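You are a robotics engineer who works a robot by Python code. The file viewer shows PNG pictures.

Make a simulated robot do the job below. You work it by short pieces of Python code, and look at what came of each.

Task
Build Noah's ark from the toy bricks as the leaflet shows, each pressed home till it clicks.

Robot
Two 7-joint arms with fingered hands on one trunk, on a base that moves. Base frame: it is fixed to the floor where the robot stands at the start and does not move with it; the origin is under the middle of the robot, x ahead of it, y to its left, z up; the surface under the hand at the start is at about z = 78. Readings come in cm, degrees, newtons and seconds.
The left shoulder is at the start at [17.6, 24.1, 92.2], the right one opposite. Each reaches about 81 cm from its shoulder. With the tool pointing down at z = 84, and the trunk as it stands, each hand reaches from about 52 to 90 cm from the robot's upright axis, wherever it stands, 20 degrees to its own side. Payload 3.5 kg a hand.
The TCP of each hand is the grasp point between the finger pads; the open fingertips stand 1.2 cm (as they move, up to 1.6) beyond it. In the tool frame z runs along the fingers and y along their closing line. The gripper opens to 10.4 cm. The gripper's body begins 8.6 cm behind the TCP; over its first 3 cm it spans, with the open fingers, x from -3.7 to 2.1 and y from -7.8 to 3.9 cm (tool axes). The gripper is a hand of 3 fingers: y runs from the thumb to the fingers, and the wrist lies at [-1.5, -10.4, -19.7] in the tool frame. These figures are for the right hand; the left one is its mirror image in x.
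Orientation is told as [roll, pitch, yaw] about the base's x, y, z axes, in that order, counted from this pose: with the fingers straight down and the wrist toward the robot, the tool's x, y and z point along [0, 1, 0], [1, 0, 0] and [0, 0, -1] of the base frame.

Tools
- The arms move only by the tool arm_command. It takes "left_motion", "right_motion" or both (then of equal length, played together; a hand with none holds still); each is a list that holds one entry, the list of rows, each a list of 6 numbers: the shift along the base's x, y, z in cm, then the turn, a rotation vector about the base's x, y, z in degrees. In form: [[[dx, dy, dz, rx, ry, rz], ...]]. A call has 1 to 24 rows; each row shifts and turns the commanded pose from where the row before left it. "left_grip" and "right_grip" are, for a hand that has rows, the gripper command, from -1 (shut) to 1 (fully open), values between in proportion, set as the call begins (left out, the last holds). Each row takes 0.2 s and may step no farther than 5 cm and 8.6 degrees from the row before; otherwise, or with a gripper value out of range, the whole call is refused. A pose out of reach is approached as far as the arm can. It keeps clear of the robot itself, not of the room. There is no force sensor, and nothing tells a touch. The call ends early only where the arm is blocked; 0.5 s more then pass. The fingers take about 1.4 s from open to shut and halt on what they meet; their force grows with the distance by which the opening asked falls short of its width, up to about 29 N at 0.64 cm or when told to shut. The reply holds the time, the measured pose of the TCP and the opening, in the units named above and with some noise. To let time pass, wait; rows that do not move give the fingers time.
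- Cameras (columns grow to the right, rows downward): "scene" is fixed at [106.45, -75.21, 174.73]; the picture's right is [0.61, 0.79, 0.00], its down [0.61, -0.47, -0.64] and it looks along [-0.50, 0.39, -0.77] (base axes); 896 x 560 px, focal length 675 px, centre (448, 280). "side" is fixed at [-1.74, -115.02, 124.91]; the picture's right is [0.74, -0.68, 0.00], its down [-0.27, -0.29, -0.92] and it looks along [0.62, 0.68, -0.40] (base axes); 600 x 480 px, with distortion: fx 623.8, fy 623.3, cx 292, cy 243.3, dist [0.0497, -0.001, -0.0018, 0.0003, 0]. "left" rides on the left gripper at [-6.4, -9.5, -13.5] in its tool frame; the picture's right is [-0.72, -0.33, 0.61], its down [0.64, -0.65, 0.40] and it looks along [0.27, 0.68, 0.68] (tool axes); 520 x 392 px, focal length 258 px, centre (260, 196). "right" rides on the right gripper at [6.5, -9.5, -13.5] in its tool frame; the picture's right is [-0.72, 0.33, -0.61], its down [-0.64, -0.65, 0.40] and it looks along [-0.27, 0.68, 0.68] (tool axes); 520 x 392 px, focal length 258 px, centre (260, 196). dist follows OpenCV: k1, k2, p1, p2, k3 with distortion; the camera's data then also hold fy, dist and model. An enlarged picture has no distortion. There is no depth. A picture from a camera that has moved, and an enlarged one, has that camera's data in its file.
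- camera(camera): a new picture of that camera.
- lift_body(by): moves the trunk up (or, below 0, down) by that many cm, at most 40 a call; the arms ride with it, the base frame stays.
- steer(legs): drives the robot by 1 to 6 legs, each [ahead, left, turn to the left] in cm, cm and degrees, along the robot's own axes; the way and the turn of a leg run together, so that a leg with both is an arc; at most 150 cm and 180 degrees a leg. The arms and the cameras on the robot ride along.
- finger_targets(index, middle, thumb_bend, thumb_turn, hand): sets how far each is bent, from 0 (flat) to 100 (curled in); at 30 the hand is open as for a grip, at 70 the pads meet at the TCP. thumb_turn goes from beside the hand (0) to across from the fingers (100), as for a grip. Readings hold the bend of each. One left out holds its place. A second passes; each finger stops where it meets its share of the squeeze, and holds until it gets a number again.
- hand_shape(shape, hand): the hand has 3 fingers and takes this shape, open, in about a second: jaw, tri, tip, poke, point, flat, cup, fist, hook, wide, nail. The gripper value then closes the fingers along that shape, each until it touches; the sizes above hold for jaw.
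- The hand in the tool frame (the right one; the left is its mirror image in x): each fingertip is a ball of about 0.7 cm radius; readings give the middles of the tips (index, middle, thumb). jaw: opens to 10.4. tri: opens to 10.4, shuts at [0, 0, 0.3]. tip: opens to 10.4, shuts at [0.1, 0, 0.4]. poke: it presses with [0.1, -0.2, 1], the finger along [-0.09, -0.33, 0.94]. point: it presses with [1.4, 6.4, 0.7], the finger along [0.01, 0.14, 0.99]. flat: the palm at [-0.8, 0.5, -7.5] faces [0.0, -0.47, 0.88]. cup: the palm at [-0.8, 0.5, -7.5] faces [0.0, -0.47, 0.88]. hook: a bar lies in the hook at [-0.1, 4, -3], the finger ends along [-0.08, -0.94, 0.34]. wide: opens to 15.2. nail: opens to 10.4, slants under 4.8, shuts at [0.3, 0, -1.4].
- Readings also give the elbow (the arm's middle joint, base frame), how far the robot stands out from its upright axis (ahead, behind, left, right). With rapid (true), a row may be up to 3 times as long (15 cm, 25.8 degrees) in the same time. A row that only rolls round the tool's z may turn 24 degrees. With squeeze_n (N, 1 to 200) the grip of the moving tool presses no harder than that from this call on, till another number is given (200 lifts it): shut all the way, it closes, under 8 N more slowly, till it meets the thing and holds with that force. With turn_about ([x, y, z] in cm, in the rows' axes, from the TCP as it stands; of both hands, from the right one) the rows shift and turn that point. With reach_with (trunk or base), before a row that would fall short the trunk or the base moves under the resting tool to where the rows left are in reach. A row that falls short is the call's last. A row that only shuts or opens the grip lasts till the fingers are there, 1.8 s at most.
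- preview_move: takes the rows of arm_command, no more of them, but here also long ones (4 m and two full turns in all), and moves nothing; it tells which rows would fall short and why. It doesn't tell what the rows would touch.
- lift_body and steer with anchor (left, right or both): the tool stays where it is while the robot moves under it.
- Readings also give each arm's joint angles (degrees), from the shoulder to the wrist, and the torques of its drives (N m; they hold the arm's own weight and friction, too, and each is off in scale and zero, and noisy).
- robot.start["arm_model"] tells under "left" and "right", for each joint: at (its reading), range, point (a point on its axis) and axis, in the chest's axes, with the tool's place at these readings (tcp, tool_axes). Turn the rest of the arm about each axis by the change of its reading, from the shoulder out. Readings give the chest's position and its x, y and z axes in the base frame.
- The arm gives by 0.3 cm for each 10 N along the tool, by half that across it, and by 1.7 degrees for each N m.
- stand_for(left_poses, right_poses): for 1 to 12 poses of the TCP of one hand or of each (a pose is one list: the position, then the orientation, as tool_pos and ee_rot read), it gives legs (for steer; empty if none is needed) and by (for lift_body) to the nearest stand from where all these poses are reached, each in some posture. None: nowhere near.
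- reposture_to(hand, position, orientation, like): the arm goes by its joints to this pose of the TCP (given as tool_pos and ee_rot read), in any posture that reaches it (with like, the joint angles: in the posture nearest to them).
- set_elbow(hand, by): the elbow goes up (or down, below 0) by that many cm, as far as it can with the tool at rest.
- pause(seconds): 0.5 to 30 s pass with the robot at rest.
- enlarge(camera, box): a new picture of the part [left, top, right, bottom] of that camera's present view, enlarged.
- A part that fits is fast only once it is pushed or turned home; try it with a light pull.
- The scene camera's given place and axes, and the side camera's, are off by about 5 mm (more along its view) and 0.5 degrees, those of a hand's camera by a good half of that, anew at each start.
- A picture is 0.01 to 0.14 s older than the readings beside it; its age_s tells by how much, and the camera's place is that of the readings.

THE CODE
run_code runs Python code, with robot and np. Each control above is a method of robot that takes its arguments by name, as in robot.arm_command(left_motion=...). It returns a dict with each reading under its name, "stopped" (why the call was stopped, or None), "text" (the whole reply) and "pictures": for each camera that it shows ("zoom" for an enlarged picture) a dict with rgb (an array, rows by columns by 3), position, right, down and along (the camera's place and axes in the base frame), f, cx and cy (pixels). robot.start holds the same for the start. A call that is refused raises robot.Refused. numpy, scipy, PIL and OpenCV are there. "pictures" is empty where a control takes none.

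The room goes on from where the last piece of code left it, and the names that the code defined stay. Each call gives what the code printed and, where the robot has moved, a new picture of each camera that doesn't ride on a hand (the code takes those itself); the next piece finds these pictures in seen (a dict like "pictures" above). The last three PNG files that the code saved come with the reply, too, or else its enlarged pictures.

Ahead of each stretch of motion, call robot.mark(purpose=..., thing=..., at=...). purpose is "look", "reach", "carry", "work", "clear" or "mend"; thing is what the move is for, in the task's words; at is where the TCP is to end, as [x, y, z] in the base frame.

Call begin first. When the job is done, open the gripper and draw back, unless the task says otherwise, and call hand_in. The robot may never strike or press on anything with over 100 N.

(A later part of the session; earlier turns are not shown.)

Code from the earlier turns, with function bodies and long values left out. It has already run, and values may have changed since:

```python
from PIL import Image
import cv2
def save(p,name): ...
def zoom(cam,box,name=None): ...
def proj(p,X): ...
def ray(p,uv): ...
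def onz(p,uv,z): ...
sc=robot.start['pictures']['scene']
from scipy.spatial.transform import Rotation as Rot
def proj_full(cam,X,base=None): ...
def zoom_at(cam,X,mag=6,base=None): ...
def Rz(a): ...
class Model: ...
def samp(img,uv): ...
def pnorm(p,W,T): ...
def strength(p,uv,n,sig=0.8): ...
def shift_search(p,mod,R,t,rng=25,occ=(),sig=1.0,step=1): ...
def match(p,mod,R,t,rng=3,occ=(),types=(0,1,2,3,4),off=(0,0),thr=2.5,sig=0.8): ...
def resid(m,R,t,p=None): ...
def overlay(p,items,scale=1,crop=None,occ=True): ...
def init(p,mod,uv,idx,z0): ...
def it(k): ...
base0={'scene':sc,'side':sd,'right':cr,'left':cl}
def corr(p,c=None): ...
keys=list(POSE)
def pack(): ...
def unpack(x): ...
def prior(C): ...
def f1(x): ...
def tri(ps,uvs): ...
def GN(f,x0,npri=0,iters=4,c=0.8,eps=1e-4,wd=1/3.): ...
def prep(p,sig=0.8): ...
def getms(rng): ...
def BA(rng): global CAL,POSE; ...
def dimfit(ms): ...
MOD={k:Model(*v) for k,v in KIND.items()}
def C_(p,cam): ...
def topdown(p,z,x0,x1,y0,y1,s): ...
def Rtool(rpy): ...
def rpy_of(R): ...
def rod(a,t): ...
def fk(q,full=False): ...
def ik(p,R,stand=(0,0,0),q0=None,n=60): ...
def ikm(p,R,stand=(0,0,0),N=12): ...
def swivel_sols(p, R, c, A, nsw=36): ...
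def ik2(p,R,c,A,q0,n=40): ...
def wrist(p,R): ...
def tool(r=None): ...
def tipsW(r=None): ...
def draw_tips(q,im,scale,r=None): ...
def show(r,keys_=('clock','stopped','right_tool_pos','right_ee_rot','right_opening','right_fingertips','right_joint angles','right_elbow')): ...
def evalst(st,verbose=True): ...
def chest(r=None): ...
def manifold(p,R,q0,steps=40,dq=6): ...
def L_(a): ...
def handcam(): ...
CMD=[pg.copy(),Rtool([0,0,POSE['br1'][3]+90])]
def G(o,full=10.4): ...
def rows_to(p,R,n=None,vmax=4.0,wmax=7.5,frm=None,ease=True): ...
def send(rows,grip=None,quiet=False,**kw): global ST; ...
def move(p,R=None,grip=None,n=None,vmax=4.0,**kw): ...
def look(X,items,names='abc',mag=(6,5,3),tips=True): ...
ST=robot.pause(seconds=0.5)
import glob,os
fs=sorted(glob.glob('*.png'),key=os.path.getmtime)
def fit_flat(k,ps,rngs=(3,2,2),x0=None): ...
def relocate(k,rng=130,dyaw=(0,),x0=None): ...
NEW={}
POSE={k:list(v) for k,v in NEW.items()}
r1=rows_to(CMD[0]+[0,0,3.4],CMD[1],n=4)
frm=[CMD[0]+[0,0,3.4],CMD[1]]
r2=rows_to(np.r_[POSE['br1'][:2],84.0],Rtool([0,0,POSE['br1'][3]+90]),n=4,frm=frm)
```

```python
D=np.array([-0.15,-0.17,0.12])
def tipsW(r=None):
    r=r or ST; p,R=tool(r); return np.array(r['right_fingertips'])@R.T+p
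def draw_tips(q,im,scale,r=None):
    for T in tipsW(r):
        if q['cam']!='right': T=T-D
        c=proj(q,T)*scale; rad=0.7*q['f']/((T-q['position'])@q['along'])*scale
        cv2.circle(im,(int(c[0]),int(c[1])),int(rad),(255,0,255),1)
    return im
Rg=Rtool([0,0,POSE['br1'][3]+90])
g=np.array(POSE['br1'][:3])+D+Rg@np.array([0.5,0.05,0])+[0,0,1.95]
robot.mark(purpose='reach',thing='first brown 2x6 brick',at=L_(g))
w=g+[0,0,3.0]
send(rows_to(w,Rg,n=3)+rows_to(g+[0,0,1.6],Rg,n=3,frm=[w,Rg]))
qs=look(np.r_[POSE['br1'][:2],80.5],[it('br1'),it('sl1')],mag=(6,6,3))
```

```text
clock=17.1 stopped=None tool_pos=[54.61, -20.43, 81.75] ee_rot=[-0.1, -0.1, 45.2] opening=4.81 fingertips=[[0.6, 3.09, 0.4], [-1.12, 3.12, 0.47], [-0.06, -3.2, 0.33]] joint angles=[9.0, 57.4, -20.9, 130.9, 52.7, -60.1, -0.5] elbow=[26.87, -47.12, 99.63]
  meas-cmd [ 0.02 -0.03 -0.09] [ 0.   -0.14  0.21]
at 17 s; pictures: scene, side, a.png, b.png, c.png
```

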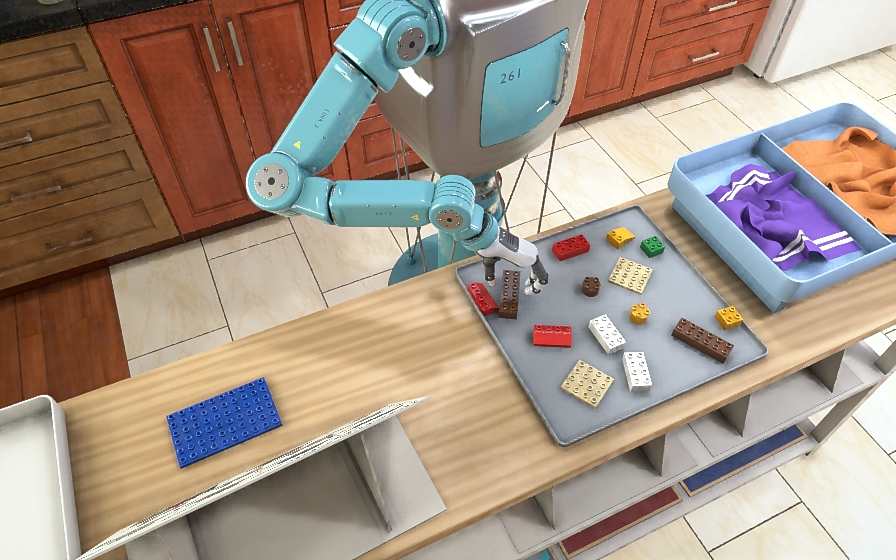

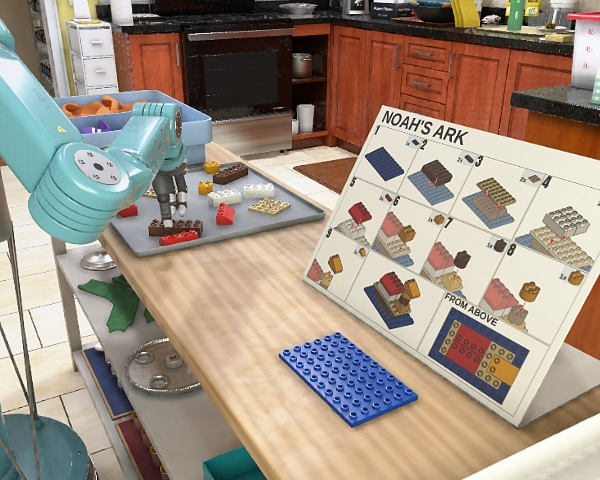

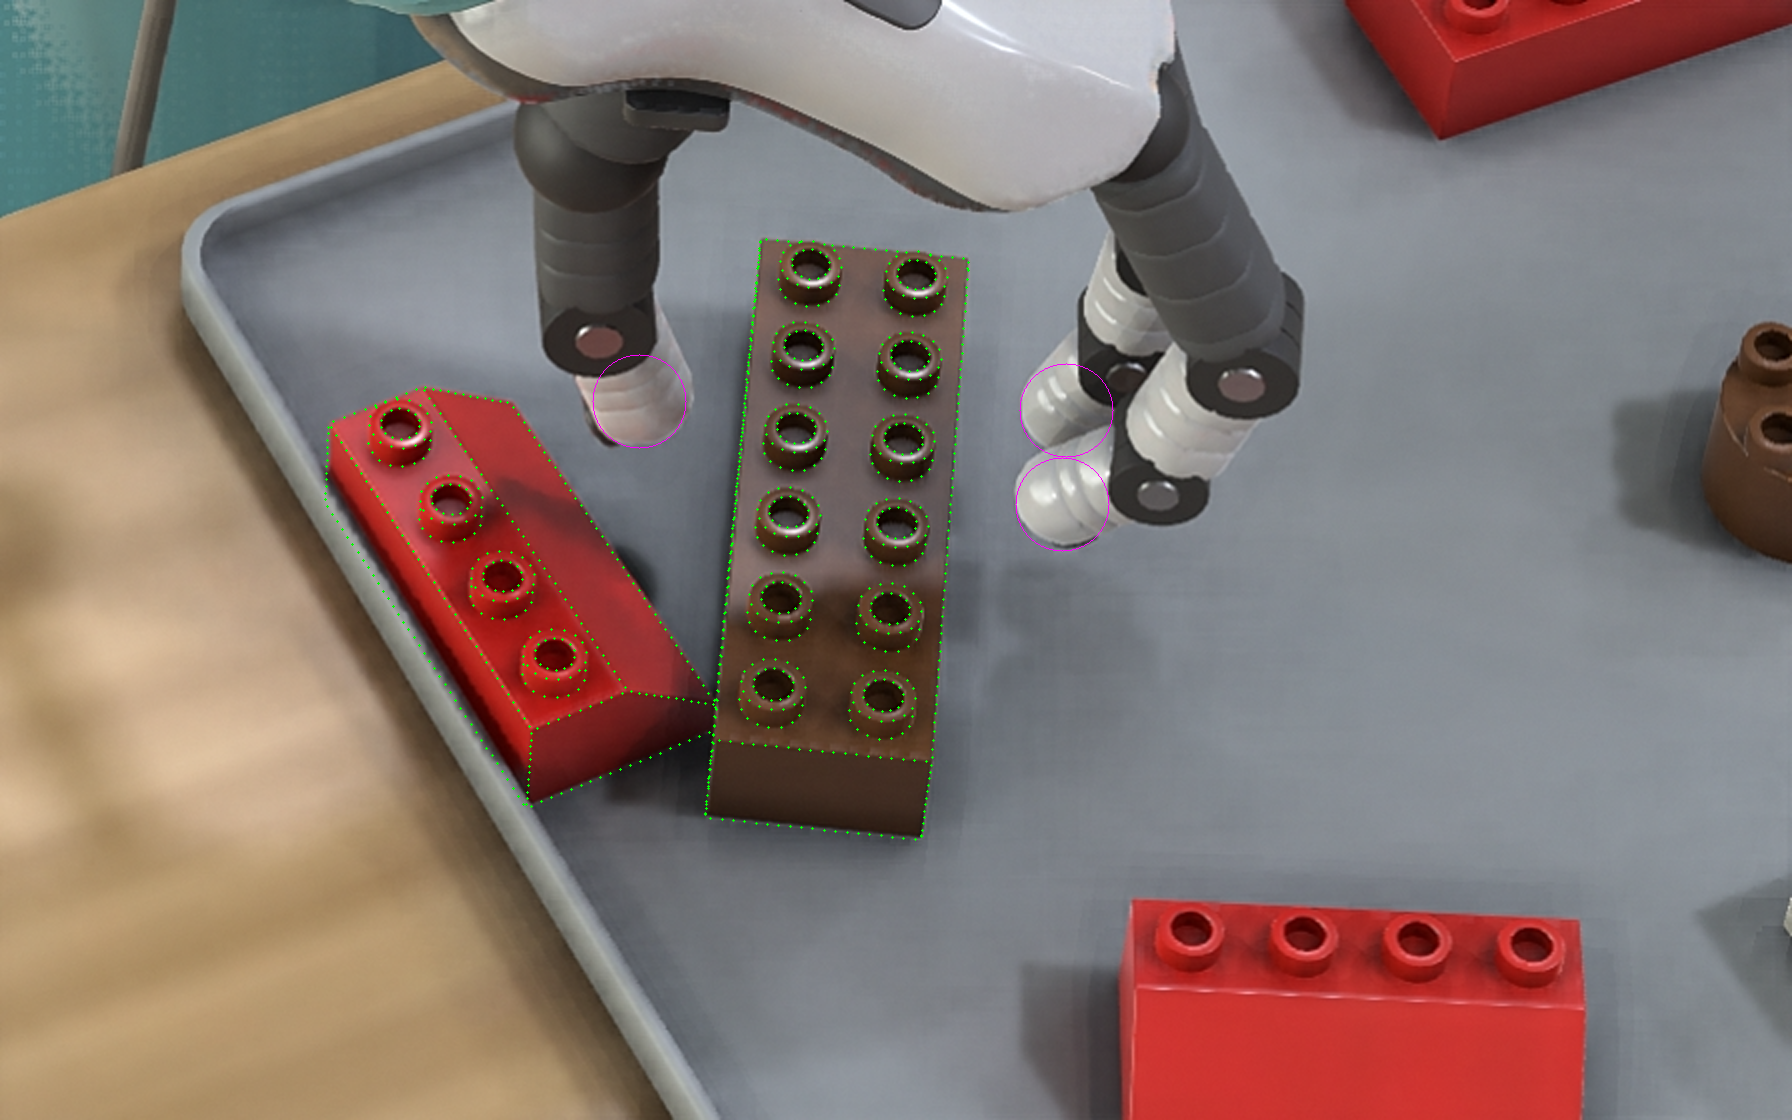

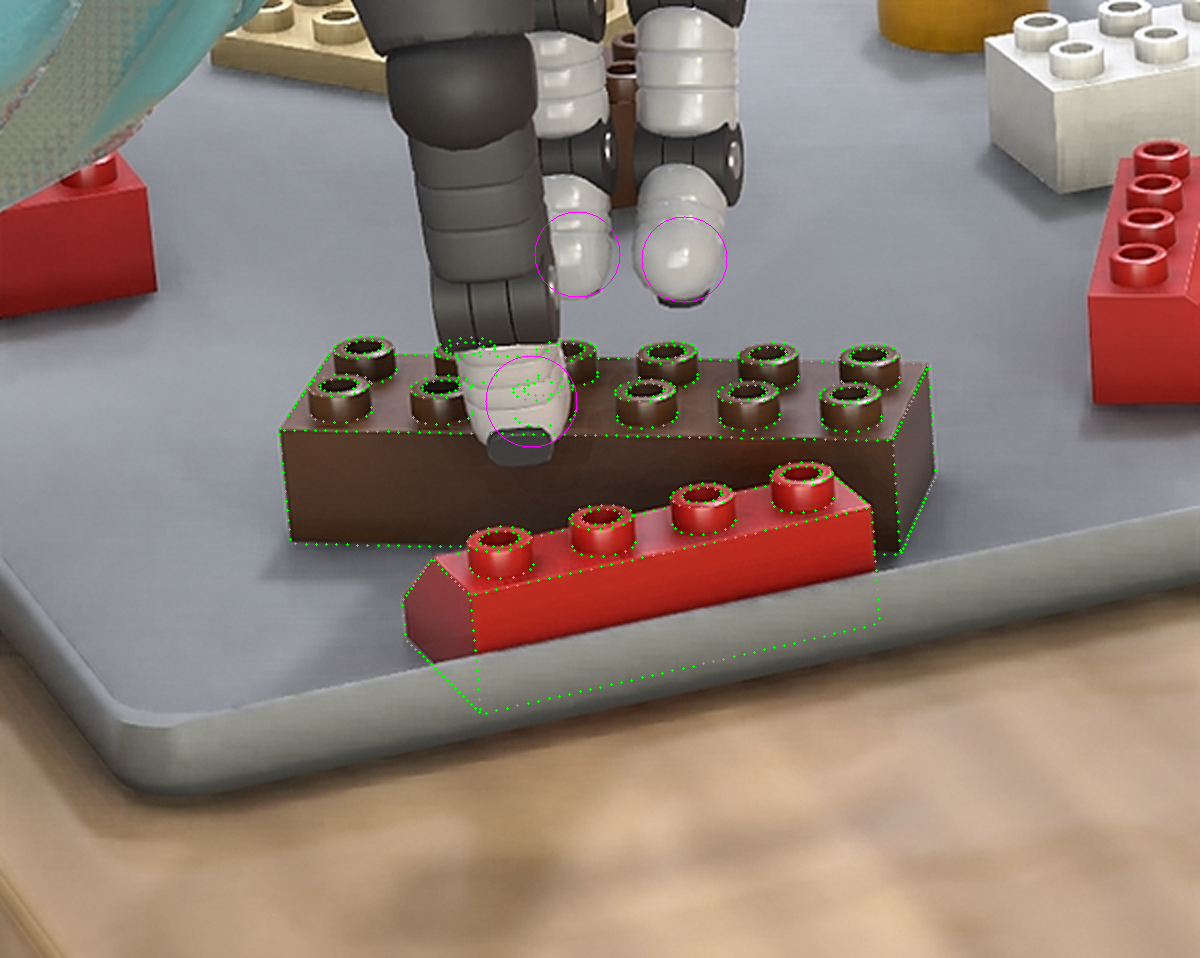

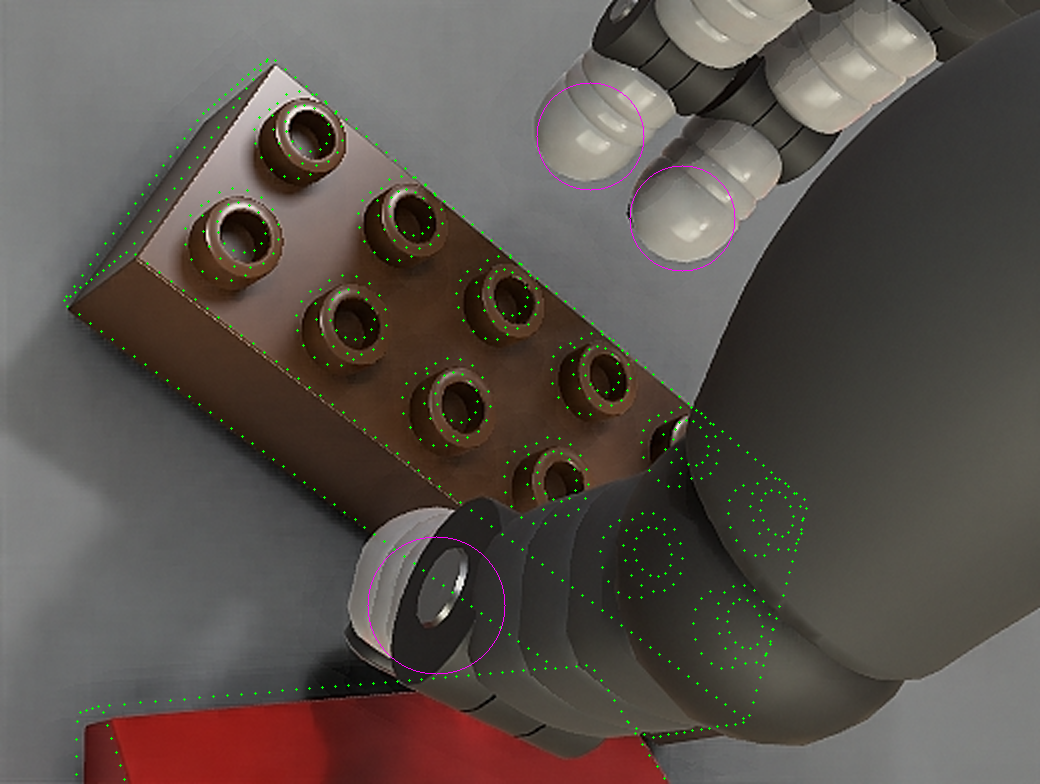

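```python
move(g,n=3)
send([[0]*6],grip=-1); print(ST['right_bend'])
qs=look(np.r_[POSE['br1'][:2],79.5],[it('br1'),it('sl1')],mag=(6,6,3))
```

```text
clock=18.0 stopped=None tool_pos=[54.51, -20.47, 80.23] ee_rot=[-0.1, -0.1, 45.2] opening=4.81 fingertips=[[0.6, 3.09, 0.4], [-1.12, 3.12, 0.47], [-0.06, -3.2, 0.33]] joint angles=[7.8, 56.6, -21.9, 129.0, 51.4, -58.0, -1.8] elbow=[26.35, -46.77, 99.47]
  meas-cmd [-0.08 -0.07 -0.01] [ 0.   -0.14  0.21]
clock=19.4 stopped=None tool_pos=[54.52, -20.48, 80.24] ee_rot=[-0.1, -0.1, 45.2] opening=2.62 fingertips=[[0.61, 1.77, 0.38], [-1.13, 1.82, 0.44], [0.05, -2.31, 0.34]] joint angles=[7.8, 56.6, -21.9, 129.1, 51.3, -58.1, -1.8] elbow=[26.35, -46.77, 99.47]
  meas-cmd [-0.07 -0.08 -0.  ] [ 0.   -0.14  0.21]
[62.0, 61.0, 58.0, 100.0]
at 19 s; pictures: scene, side, a.png, b.png, c.png
```

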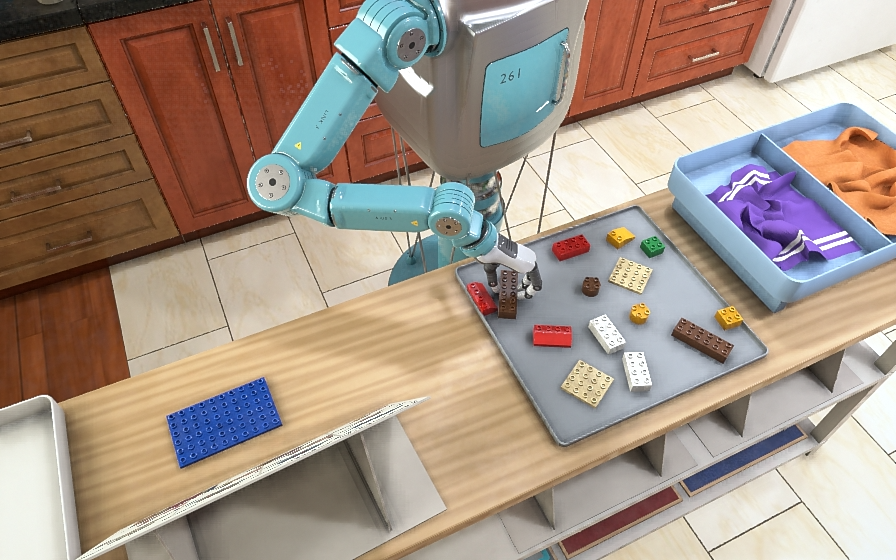

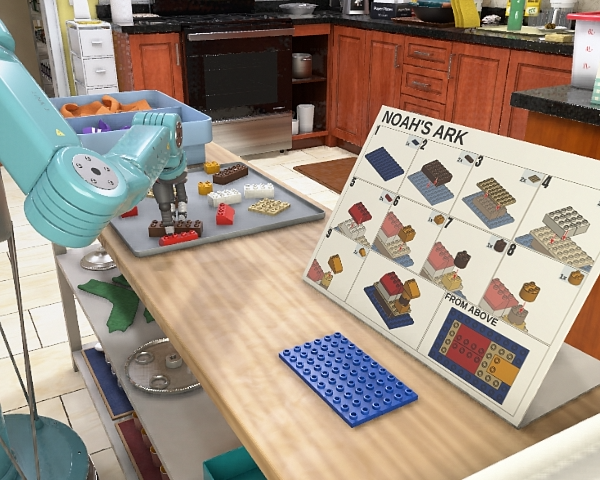

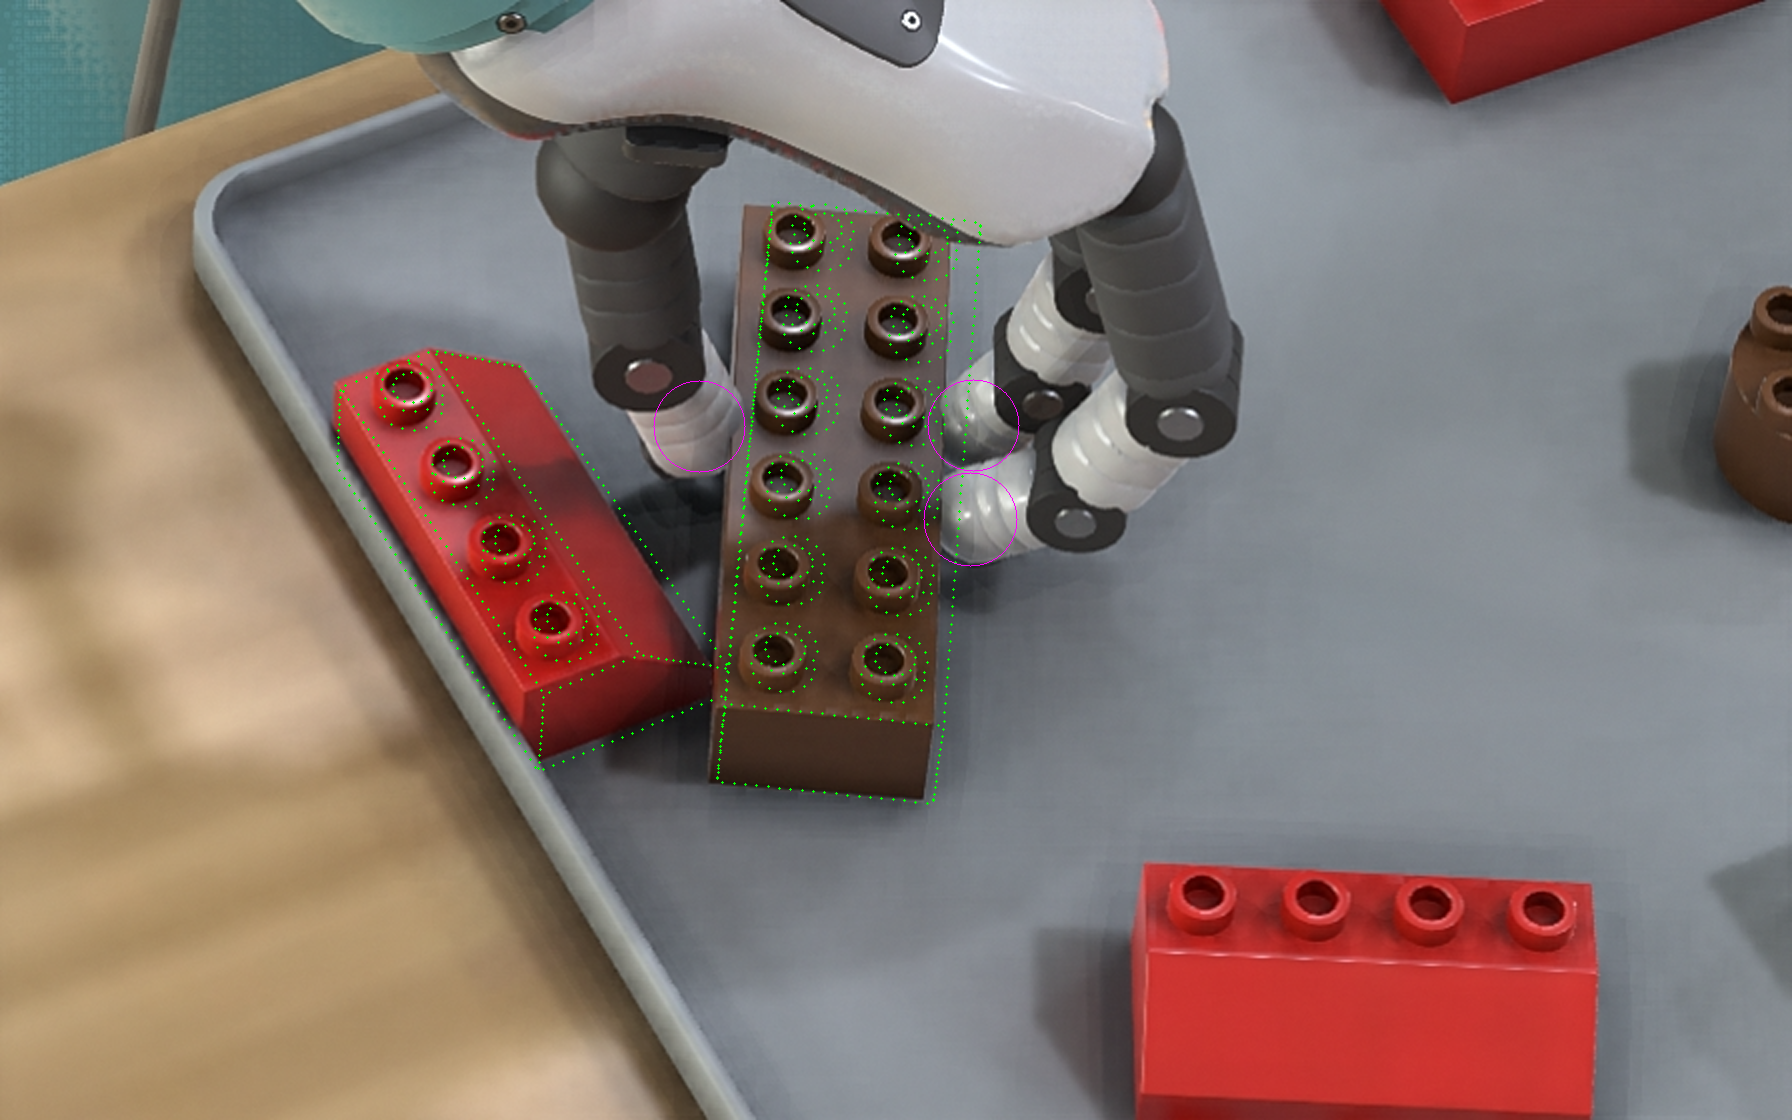

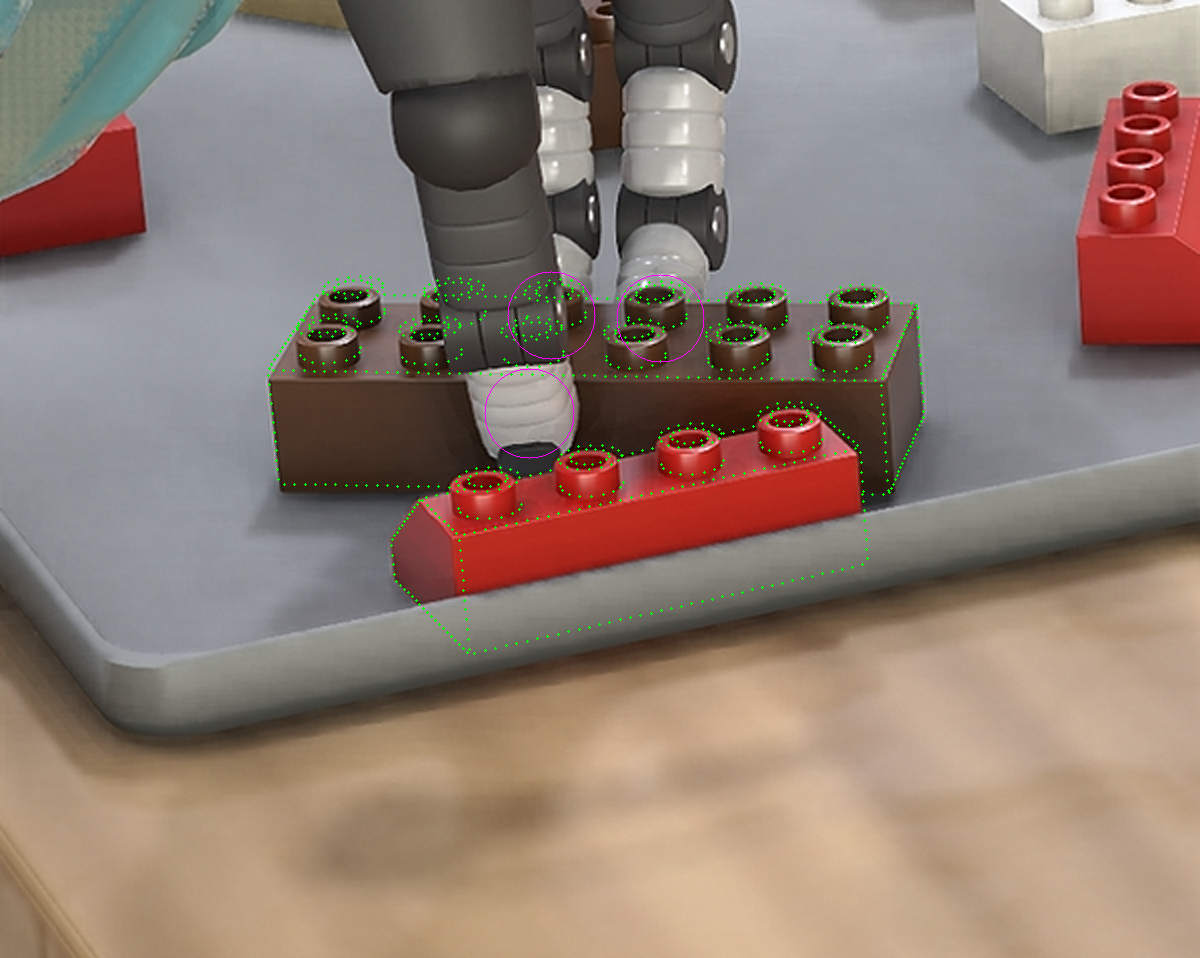

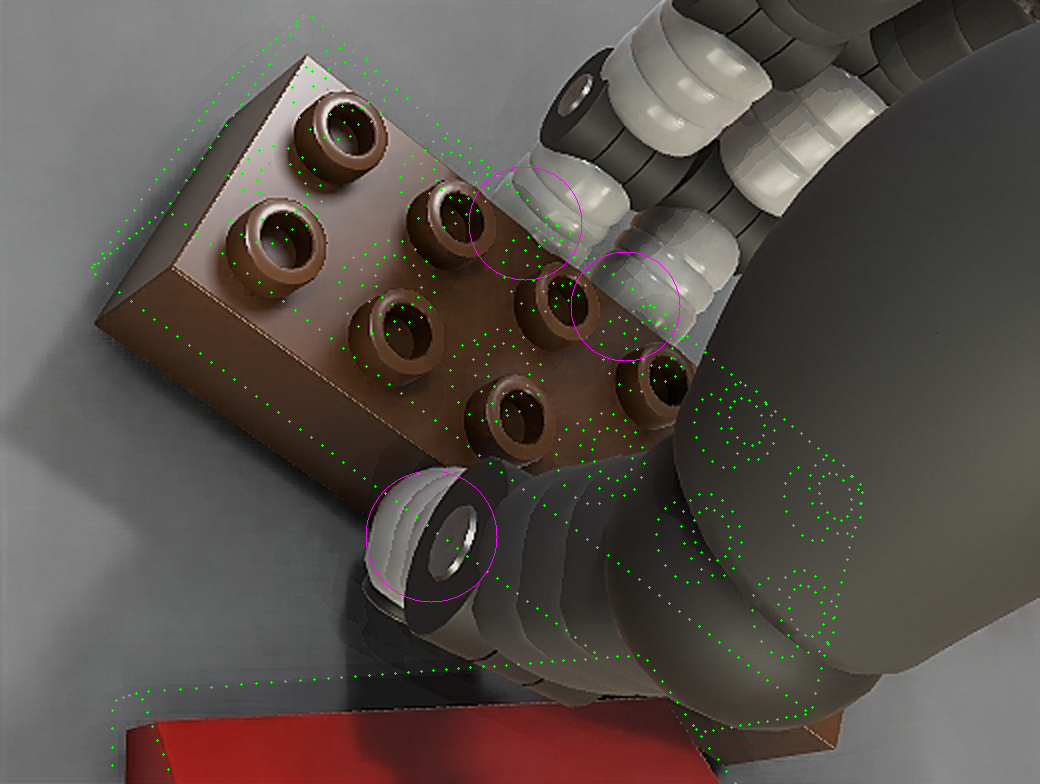

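```python
BUILD={'br1':(0,1.6,0.64,0),'br2':(0,-1.6,0.64,0),'tanA':(3.2,0,2.56,0),'tanB':(-3.2,0,2.56,0),'whN':(1.6,1.6,3.2,0),'whF':(1.6,-1.6,3.2,0),
       'slN':(1.6,1.6,5.12,180),'slF':(1.6,-1.6,5.12,0),'ye':(-4.8,0,3.2,0),'rb':(-4.8,0,5.12,0),'ry':(-4.8,0,7.04,0),'head':(-5.6,0,8.96,-90)}
def target(slot,R_now=None,sym=180):
    b=BUILD[slot]; Rb=Rz(POSE['base'][3]); t=np.array(POSE['base'][:3])+Rb@np.array(b[:3]); R=Rb@Rz(b[3])
    if R_now is not None:
        R=min([R@Rz(a) for a in range(0,360,sym)],key=lambda M:np.linalg.norm(Rot.from_matrix(M@R_now.T).as_rotvec()))
    return R,t
def hand_spheres(r=None):
    r=r or ST; T=np.array(r['right_fingertips']); S=[]
    def chain(pts):
        for (a,ra),(b,rb) in zip(pts[:-1],pts[1:]):
            for s in np.linspace(0,1,7): S.append((np.array(a)*(1-s)+np.array(b)*s,ra*(1-s)+rb*s))
    for i,xk in ((0,1.2),(1,-1.4)):
        x,y,z=T[i]; chain([((x,y,z),0.8),((x+0.3*(xk-x),y+1.2-0.1*y,z-1.4),0.95),((x+0.6*(xk-x),0.6*y+2.9,z-4.0),1.1),((xk,2.6,-9),1.2)])
    x,y,z=T[2]; chain([((x,y,z+0.15),0.95),((x,y-0.6-0.08*(y+2.3),z-1.9),1.1),((0,0.55*y-2.5,-5.2),1.3),((0,-4.8,-9),2.0)])
    chain([((-0.5,2,-10),2.2),((-1,-5,-11.5),2.8),((-1.5,-9,-16),3.5)])
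    p,R=tool(r); return [(R@c+p,rad) for c,rad in S]
class HandOcc:
    def __init__(s,off): 
        S=hand_spheres(); s.c=np.array([c for c,_ in S])-off; s.r=np.array([r for _,r in S])
    def blocked(s,X,C):
        d=C-X; L=np.linalg.norm(d,axis=1,keepdims=True); d=d/L
        v=s.c[None]-X[:,None]; t=(v*d[:,None]).sum(2); dist2=(v**2).sum(2)-t*t
        return ((dist2<s.r[None]**2)&(t>-0.2)&(t<L)).any(1)
def hocc(q): return (HandOcc(np.zeros(3) if q['cam']=='right' else D),np.eye(3),np.zeros(3))
def pert(R,t,x,c=None):
    Q=Rot.from_rotvec(np.radians(x[3:6])).as_matrix(); c=t if c is None else c
    return Q@R,c+Q@(t-c)+x[:3]
def campert(q,x):
    Q=Rot.from_rotvec(np.radians(x[3:6])).as_matrix(); p=dict(q)
    p.update(position=q['position']+x[:3],right=Q@q['right'],down=Q@q['down'],along=Q@q['along']); return p
def coarse(qs,mod,R,t,occ=(),rng_cm=0.6,yaws=(-3,-1.5,0,1.5,3)):
    best=None
    for dy in yaws:
        Rr=Rz(dy)@R; A=[];b=[];tot=0
        for q in qs:
            ppc=q['f']/((t-q['position'])@q['along'])
            off,s_=shift_search(q,mod,Rr,t,rng=int(rng_cm*ppc),occ=list(occ)+[hocc(q)],sig=1.0); tot+=s_
            c=t+Rr@[0,0,mod.h]; J=np.stack([(proj(q,c+0.01*e)-proj(q,c))/0.01 for e in np.eye(3)],1); A.append(J/ppc); b.append(off/ppc)
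        A=np.vstack(A+[0.05*np.eye(3)]); b=np.concatenate(b+[np.zeros(3)]); d=np.linalg.lstsq(A,b,rcond=None)[0]
        if best is None or tot>best[0]: best=(tot,Rr,t+d,np.abs(A@d-b).max())
    return best[1],best[2],best[3]
def fit6(qs,mod,R,t,occ=(),rngs=(4,3,2,2),hand=True):
    for rng in rngs:
        ms=[match(q,mod,R,t,rng=rng,occ=list(occ)+([hocc(q)] if hand else [])) for q in qs]; ms=[m for m in ms if len(m['X'])>8]
        c=t+R@[0,0,mod.h/2]
        f=lambda x: np.r_[np.concatenate([resid(m,*pert(R,t,x,c)) for m in ms]),x[:3]/1.0,x[3:]/5.]
        x,cov=GN(f,np.zeros(6),6,iters=3); R,t=pert(R,t,x,c)
    return R,t,[(m['p']['cam'],len(m['X']),round(float(np.median(np.abs(resid(m,R,t)/m['w']))),2)) for m in ms],np.sqrt(np.diag(cov))
def shots(X,mag=(6,6,3),cams=('scene','side','right')):
    out=[]
    for cam,m in zip(('scene','side','right'),mag):
        if cam not in cams: continue
        q=corr(zoom_at(cam,X,m,handcam() if cam=='right' else base0[cam])); prep(q); prep(q,1.0); out.append(q)
    return out
def rvd(R): return np.degrees(Rot.from_matrix(R).as_rotvec())
qs=shots(np.r_[POSE['br1'][:2],79.5])
R,t,e_=coarse(qs[:2],MOD['br1'],*it('br1')[1:],occ=[it('sl1')]); R,t,info,sd_=fit6(qs[:2],MOD['br1'],R,t,occ=[it('sl1')]); print(np.round(t,2),np.round(rvd(R),2),info,np.round(sd_,2))
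INH=(CMD[1].T@R, CMD[1].T@(t+D-CMD[0])); print('in hand',np.round(INH[1],2))
def tcp_for(Rt,tt,Dl=None):
    Dl=D if Dl is None else Dl
    Rc=Rt@INH[0].T; return tt+Dl-Rc@INH[1],Rc
Rt,tt=target('br1',Rz(-57)@R)
pH,RH=tcp_for(Rt,tt+[0,0,1.4]); print(pH,rpy_of(RH))
def path(wps,vmax=4.0,wmax=7.5,frm=None,acc=1.6,v0=0.8):
    """smooth path through waypoints [(p,R),...]; corners are rounded by Chaikin cuts"""
    P=[(frm or CMD)[0]]+[np.array(w[0],float) for w in wps]; Rs=[(frm or CMD)[1]]+[w[1] for w in wps]
    Q=np.array([np.r_[p,np.zeros(3)] for p in P])
    for i in range(1,len(P)): Q[i,3:]=Q[i-1,3:]+rvd(Rs[i]@Rs[i-1].T)
    # round the corners with limited radius
    pts=[Q[0]]
    for i in range(1,len(Q)-1):
        la=np.linalg.norm(Q[i,:3]-Q[i-1,:3]); lb=np.linalg.norm(Q[i+1,:3]-Q[i,:3]); r=min(0.45*la,0.45*lb,4)
        a=Q[i]+(Q[i-1]-Q[i])*r/max(la,1e-6); b=Q[i]+(Q[i+1]-Q[i])*r/max(lb,1e-6)
        for s in np.linspace(0,1,8): pts.append((1-s)**2*a+2*s*(1-s)*Q[i]+s*s*b)
    pts.append(Q[-1]); pts=np.array(pts); dd=np.diff(pts,axis=0)
    seg=np.maximum(np.linalg.norm(dd[:,:3],axis=1),np.linalg.norm(dd[:,3:],axis=1)*vmax/wmax); S=np.r_[0,np.cumsum(seg)]
    for n in range(1,200):
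        v=np.minimum(vmax,v0+acc*np.minimum(np.arange(n),np.arange(n)[::-1]))
        if v.sum()>=S[-1]: break
    s=np.r_[0,np.cumsum(v)]*S[-1]/v.sum()
    X=np.stack([np.interp(s,S,pts[:,j]) for j in range(6)],1); rows=np.diff(X,axis=0)
    Rc=Rs[0]
    for r in rows: Rc=Rot.from_rotvec(np.radians(r[3:])).as_matrix()@Rc
    # put the small rest of the turn into the last row
    rows[-1,3:]=rvd(Rs[-1]@Rc.T@Rot.from_rotvec(np.radians(rows[-1,3:])).as_matrix())
    return [L_(r) for r in rows]
rows=path([(CMD[0]+[0,0,5.5],CMD[1]),(pH+[0,2,5],RH),(pH,RH)],vmax=4.5)
print(len(rows)); print(robot.preview_move(right_motion=[rows])['text'])
```

```text
[ 54.91 -20.88  78.21] [  0.12  -0.25 -43.26] [('scene', 673, 0.25), ('side', 502, 0.26)] [0.01 0.01 0.01 0.2  0.19 0.1 ]
in hand [-0.58 -0.34  1.91]
[ 44.71463543 -71.77962363  81.85296573] [  0.18040556   0.20451196 -12.89525673]
17
every row is in reach
right fingertips at the last pose, as now bent (base frame): [[46.5, -71.6, 81.4], [46.3, -73.3, 81.4], [42.4, -71.3, 81.5]]
at 19 s; pictures: scene, side, 175_zoom.png, 176_zoom.png, 178_zoom.png
```

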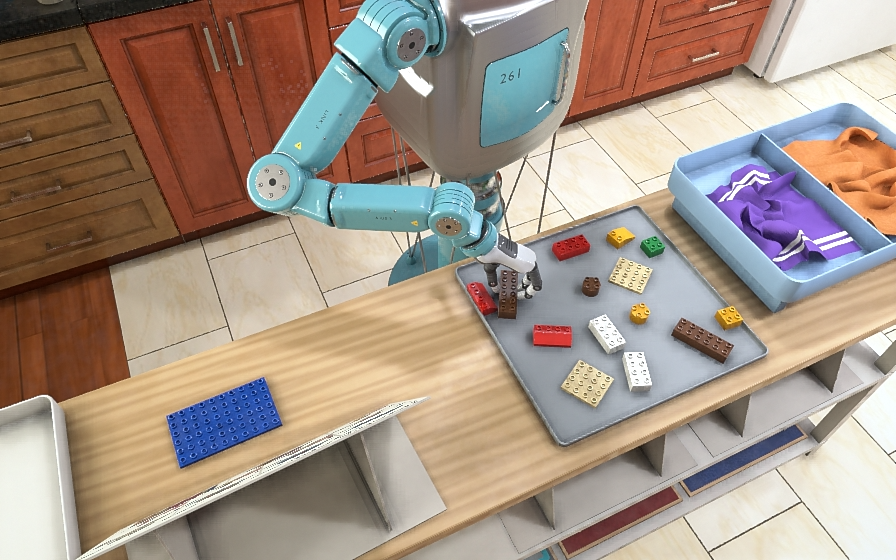

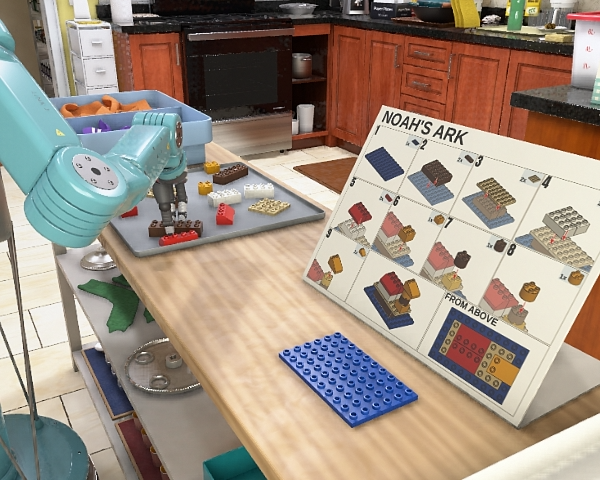

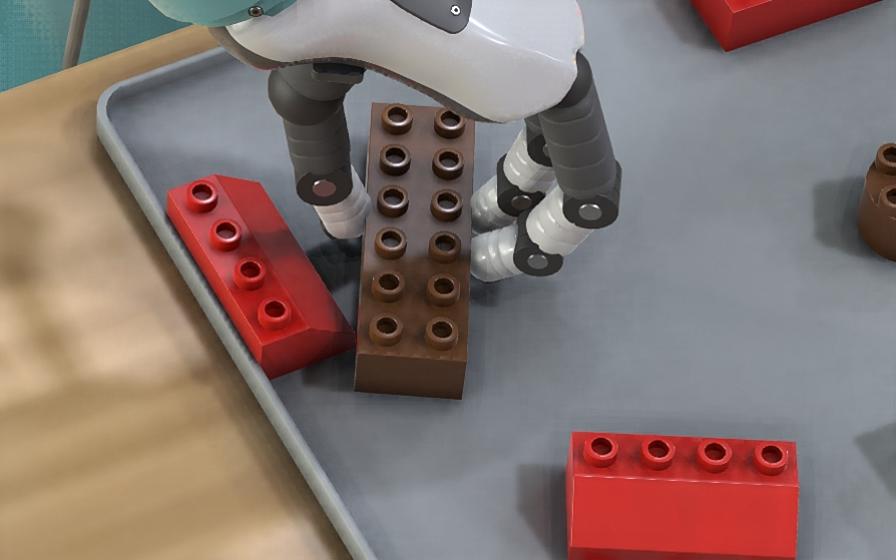

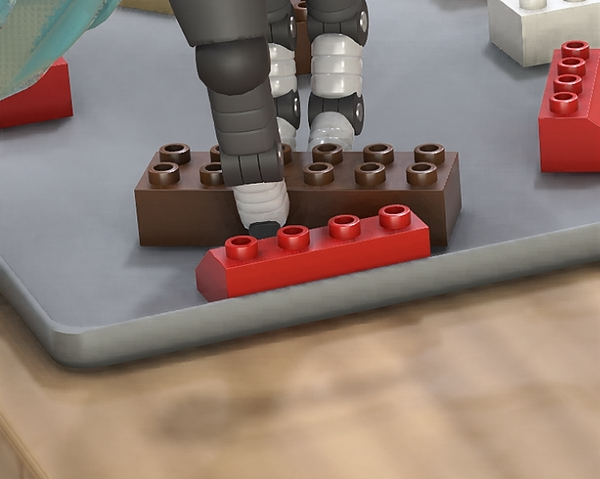

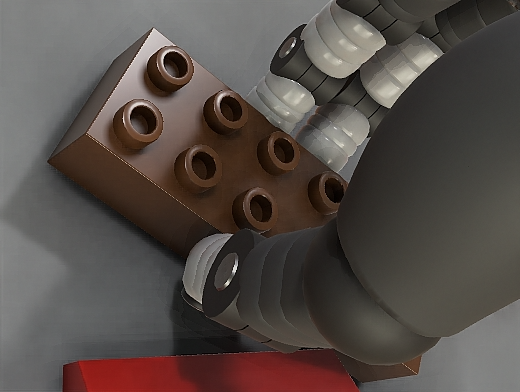

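```python
robot.mark(purpose='carry',thing='first brown 2x6 brick',at=L_(pH-[0,0,1.4]))
send(rows)
PLACED=[]
def built(): return [it('base')]+[(MOD[k],)+target(s)[:2] for k,s in PLACED]
def held_pred(): 
    p,R=tool(); return R@INH[0],p+R@INH[1]-D
def measure(k,slot,sym=180,do_coarse=True,save_=True,mag=(6,6,2.5),rng_cm=0.6,yaws=(-2,0,2),start=None,refit=True):
    global LAST
    R,t=start or held_pred(); qs=shots(t+[0,0,0.8],mag); B=built()
    if do_coarse: R,t,e_=coarse(qs[:2],MOD[k],R,t,occ=B,rng_cm=rng_cm,yaws=yaws)
    R,t,info,sd_=fit6(qs[:2],MOD[k],R,t,occ=B)
    if refit:
        Rb,tb_,infb,_=fit6(qs[:2],*it('base'),occ=B[1:]+[(MOD[k],R,t)],rngs=(3,2))
        print('base now',np.round(tb_-it('base')[2],2),np.round(rvd(Rb@it('base')[1].T),2),infb)
    Rt,tt=target(slot,R,sym); Rp=Rz(POSE['base'][3])
    print('held - seat: plate axes',np.round(Rp.T@(t-tt),3),'turn',np.round(Rp.T@rvd(R@Rt.T),2),info,'sd',np.round(sd_,2))
    if save_:
        ims=[overlay(q,B+[(MOD[k],R,t)],2) for q in qs]
        for im,n in zip(ims,'abc'): Image.fromarray(im).save(n+'.png')
    LAST=dict(R=R,t=t,Rt=Rt,tt=tt,qs=qs)
    return R,t,Rt,tt
R,t,Rt,tt=measure('br1','br1'); print('pred-meas',np.round(held_pred()[1]-t,2))
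```

```text
clock=23.3 stopped=None tool_pos=[44.75, -71.91, 81.95] ee_rot=[0.1, 0.2, -12.9] opening=2.03 fingertips=[[0.65, 1.71, 0.41], [-1.14, 1.79, 0.32], [0.08, -2.32, 0.26]] joint angles=[-26.3, 57.8, 50.6, 63.6, 86.2, -58.3, -42.3] elbow=[17.36, -48.31, 104.15]
  meas-cmd [ 0.04 -0.13  0.1 ] [-0.08  0.01 -0.  ]
base now [-0.   -0.   -0.01] [ 0.08 -0.07 -0.01] [('scene', 1989, 0.27), ('side', 1174, 0.57)]
held - seat: plate axes [-0.253 -0.029  1.395] turn [ 0.52  0.06 -0.47] [('scene', 408, 0.48), ('side', 535, 0.74)] sd [0.01 0.01 0.01 0.12 0.24 0.08]
pred-meas [0.06 0.12 0.1 ]
at 23 s; pictures: scene, side, a.png, b.png, c.png
```

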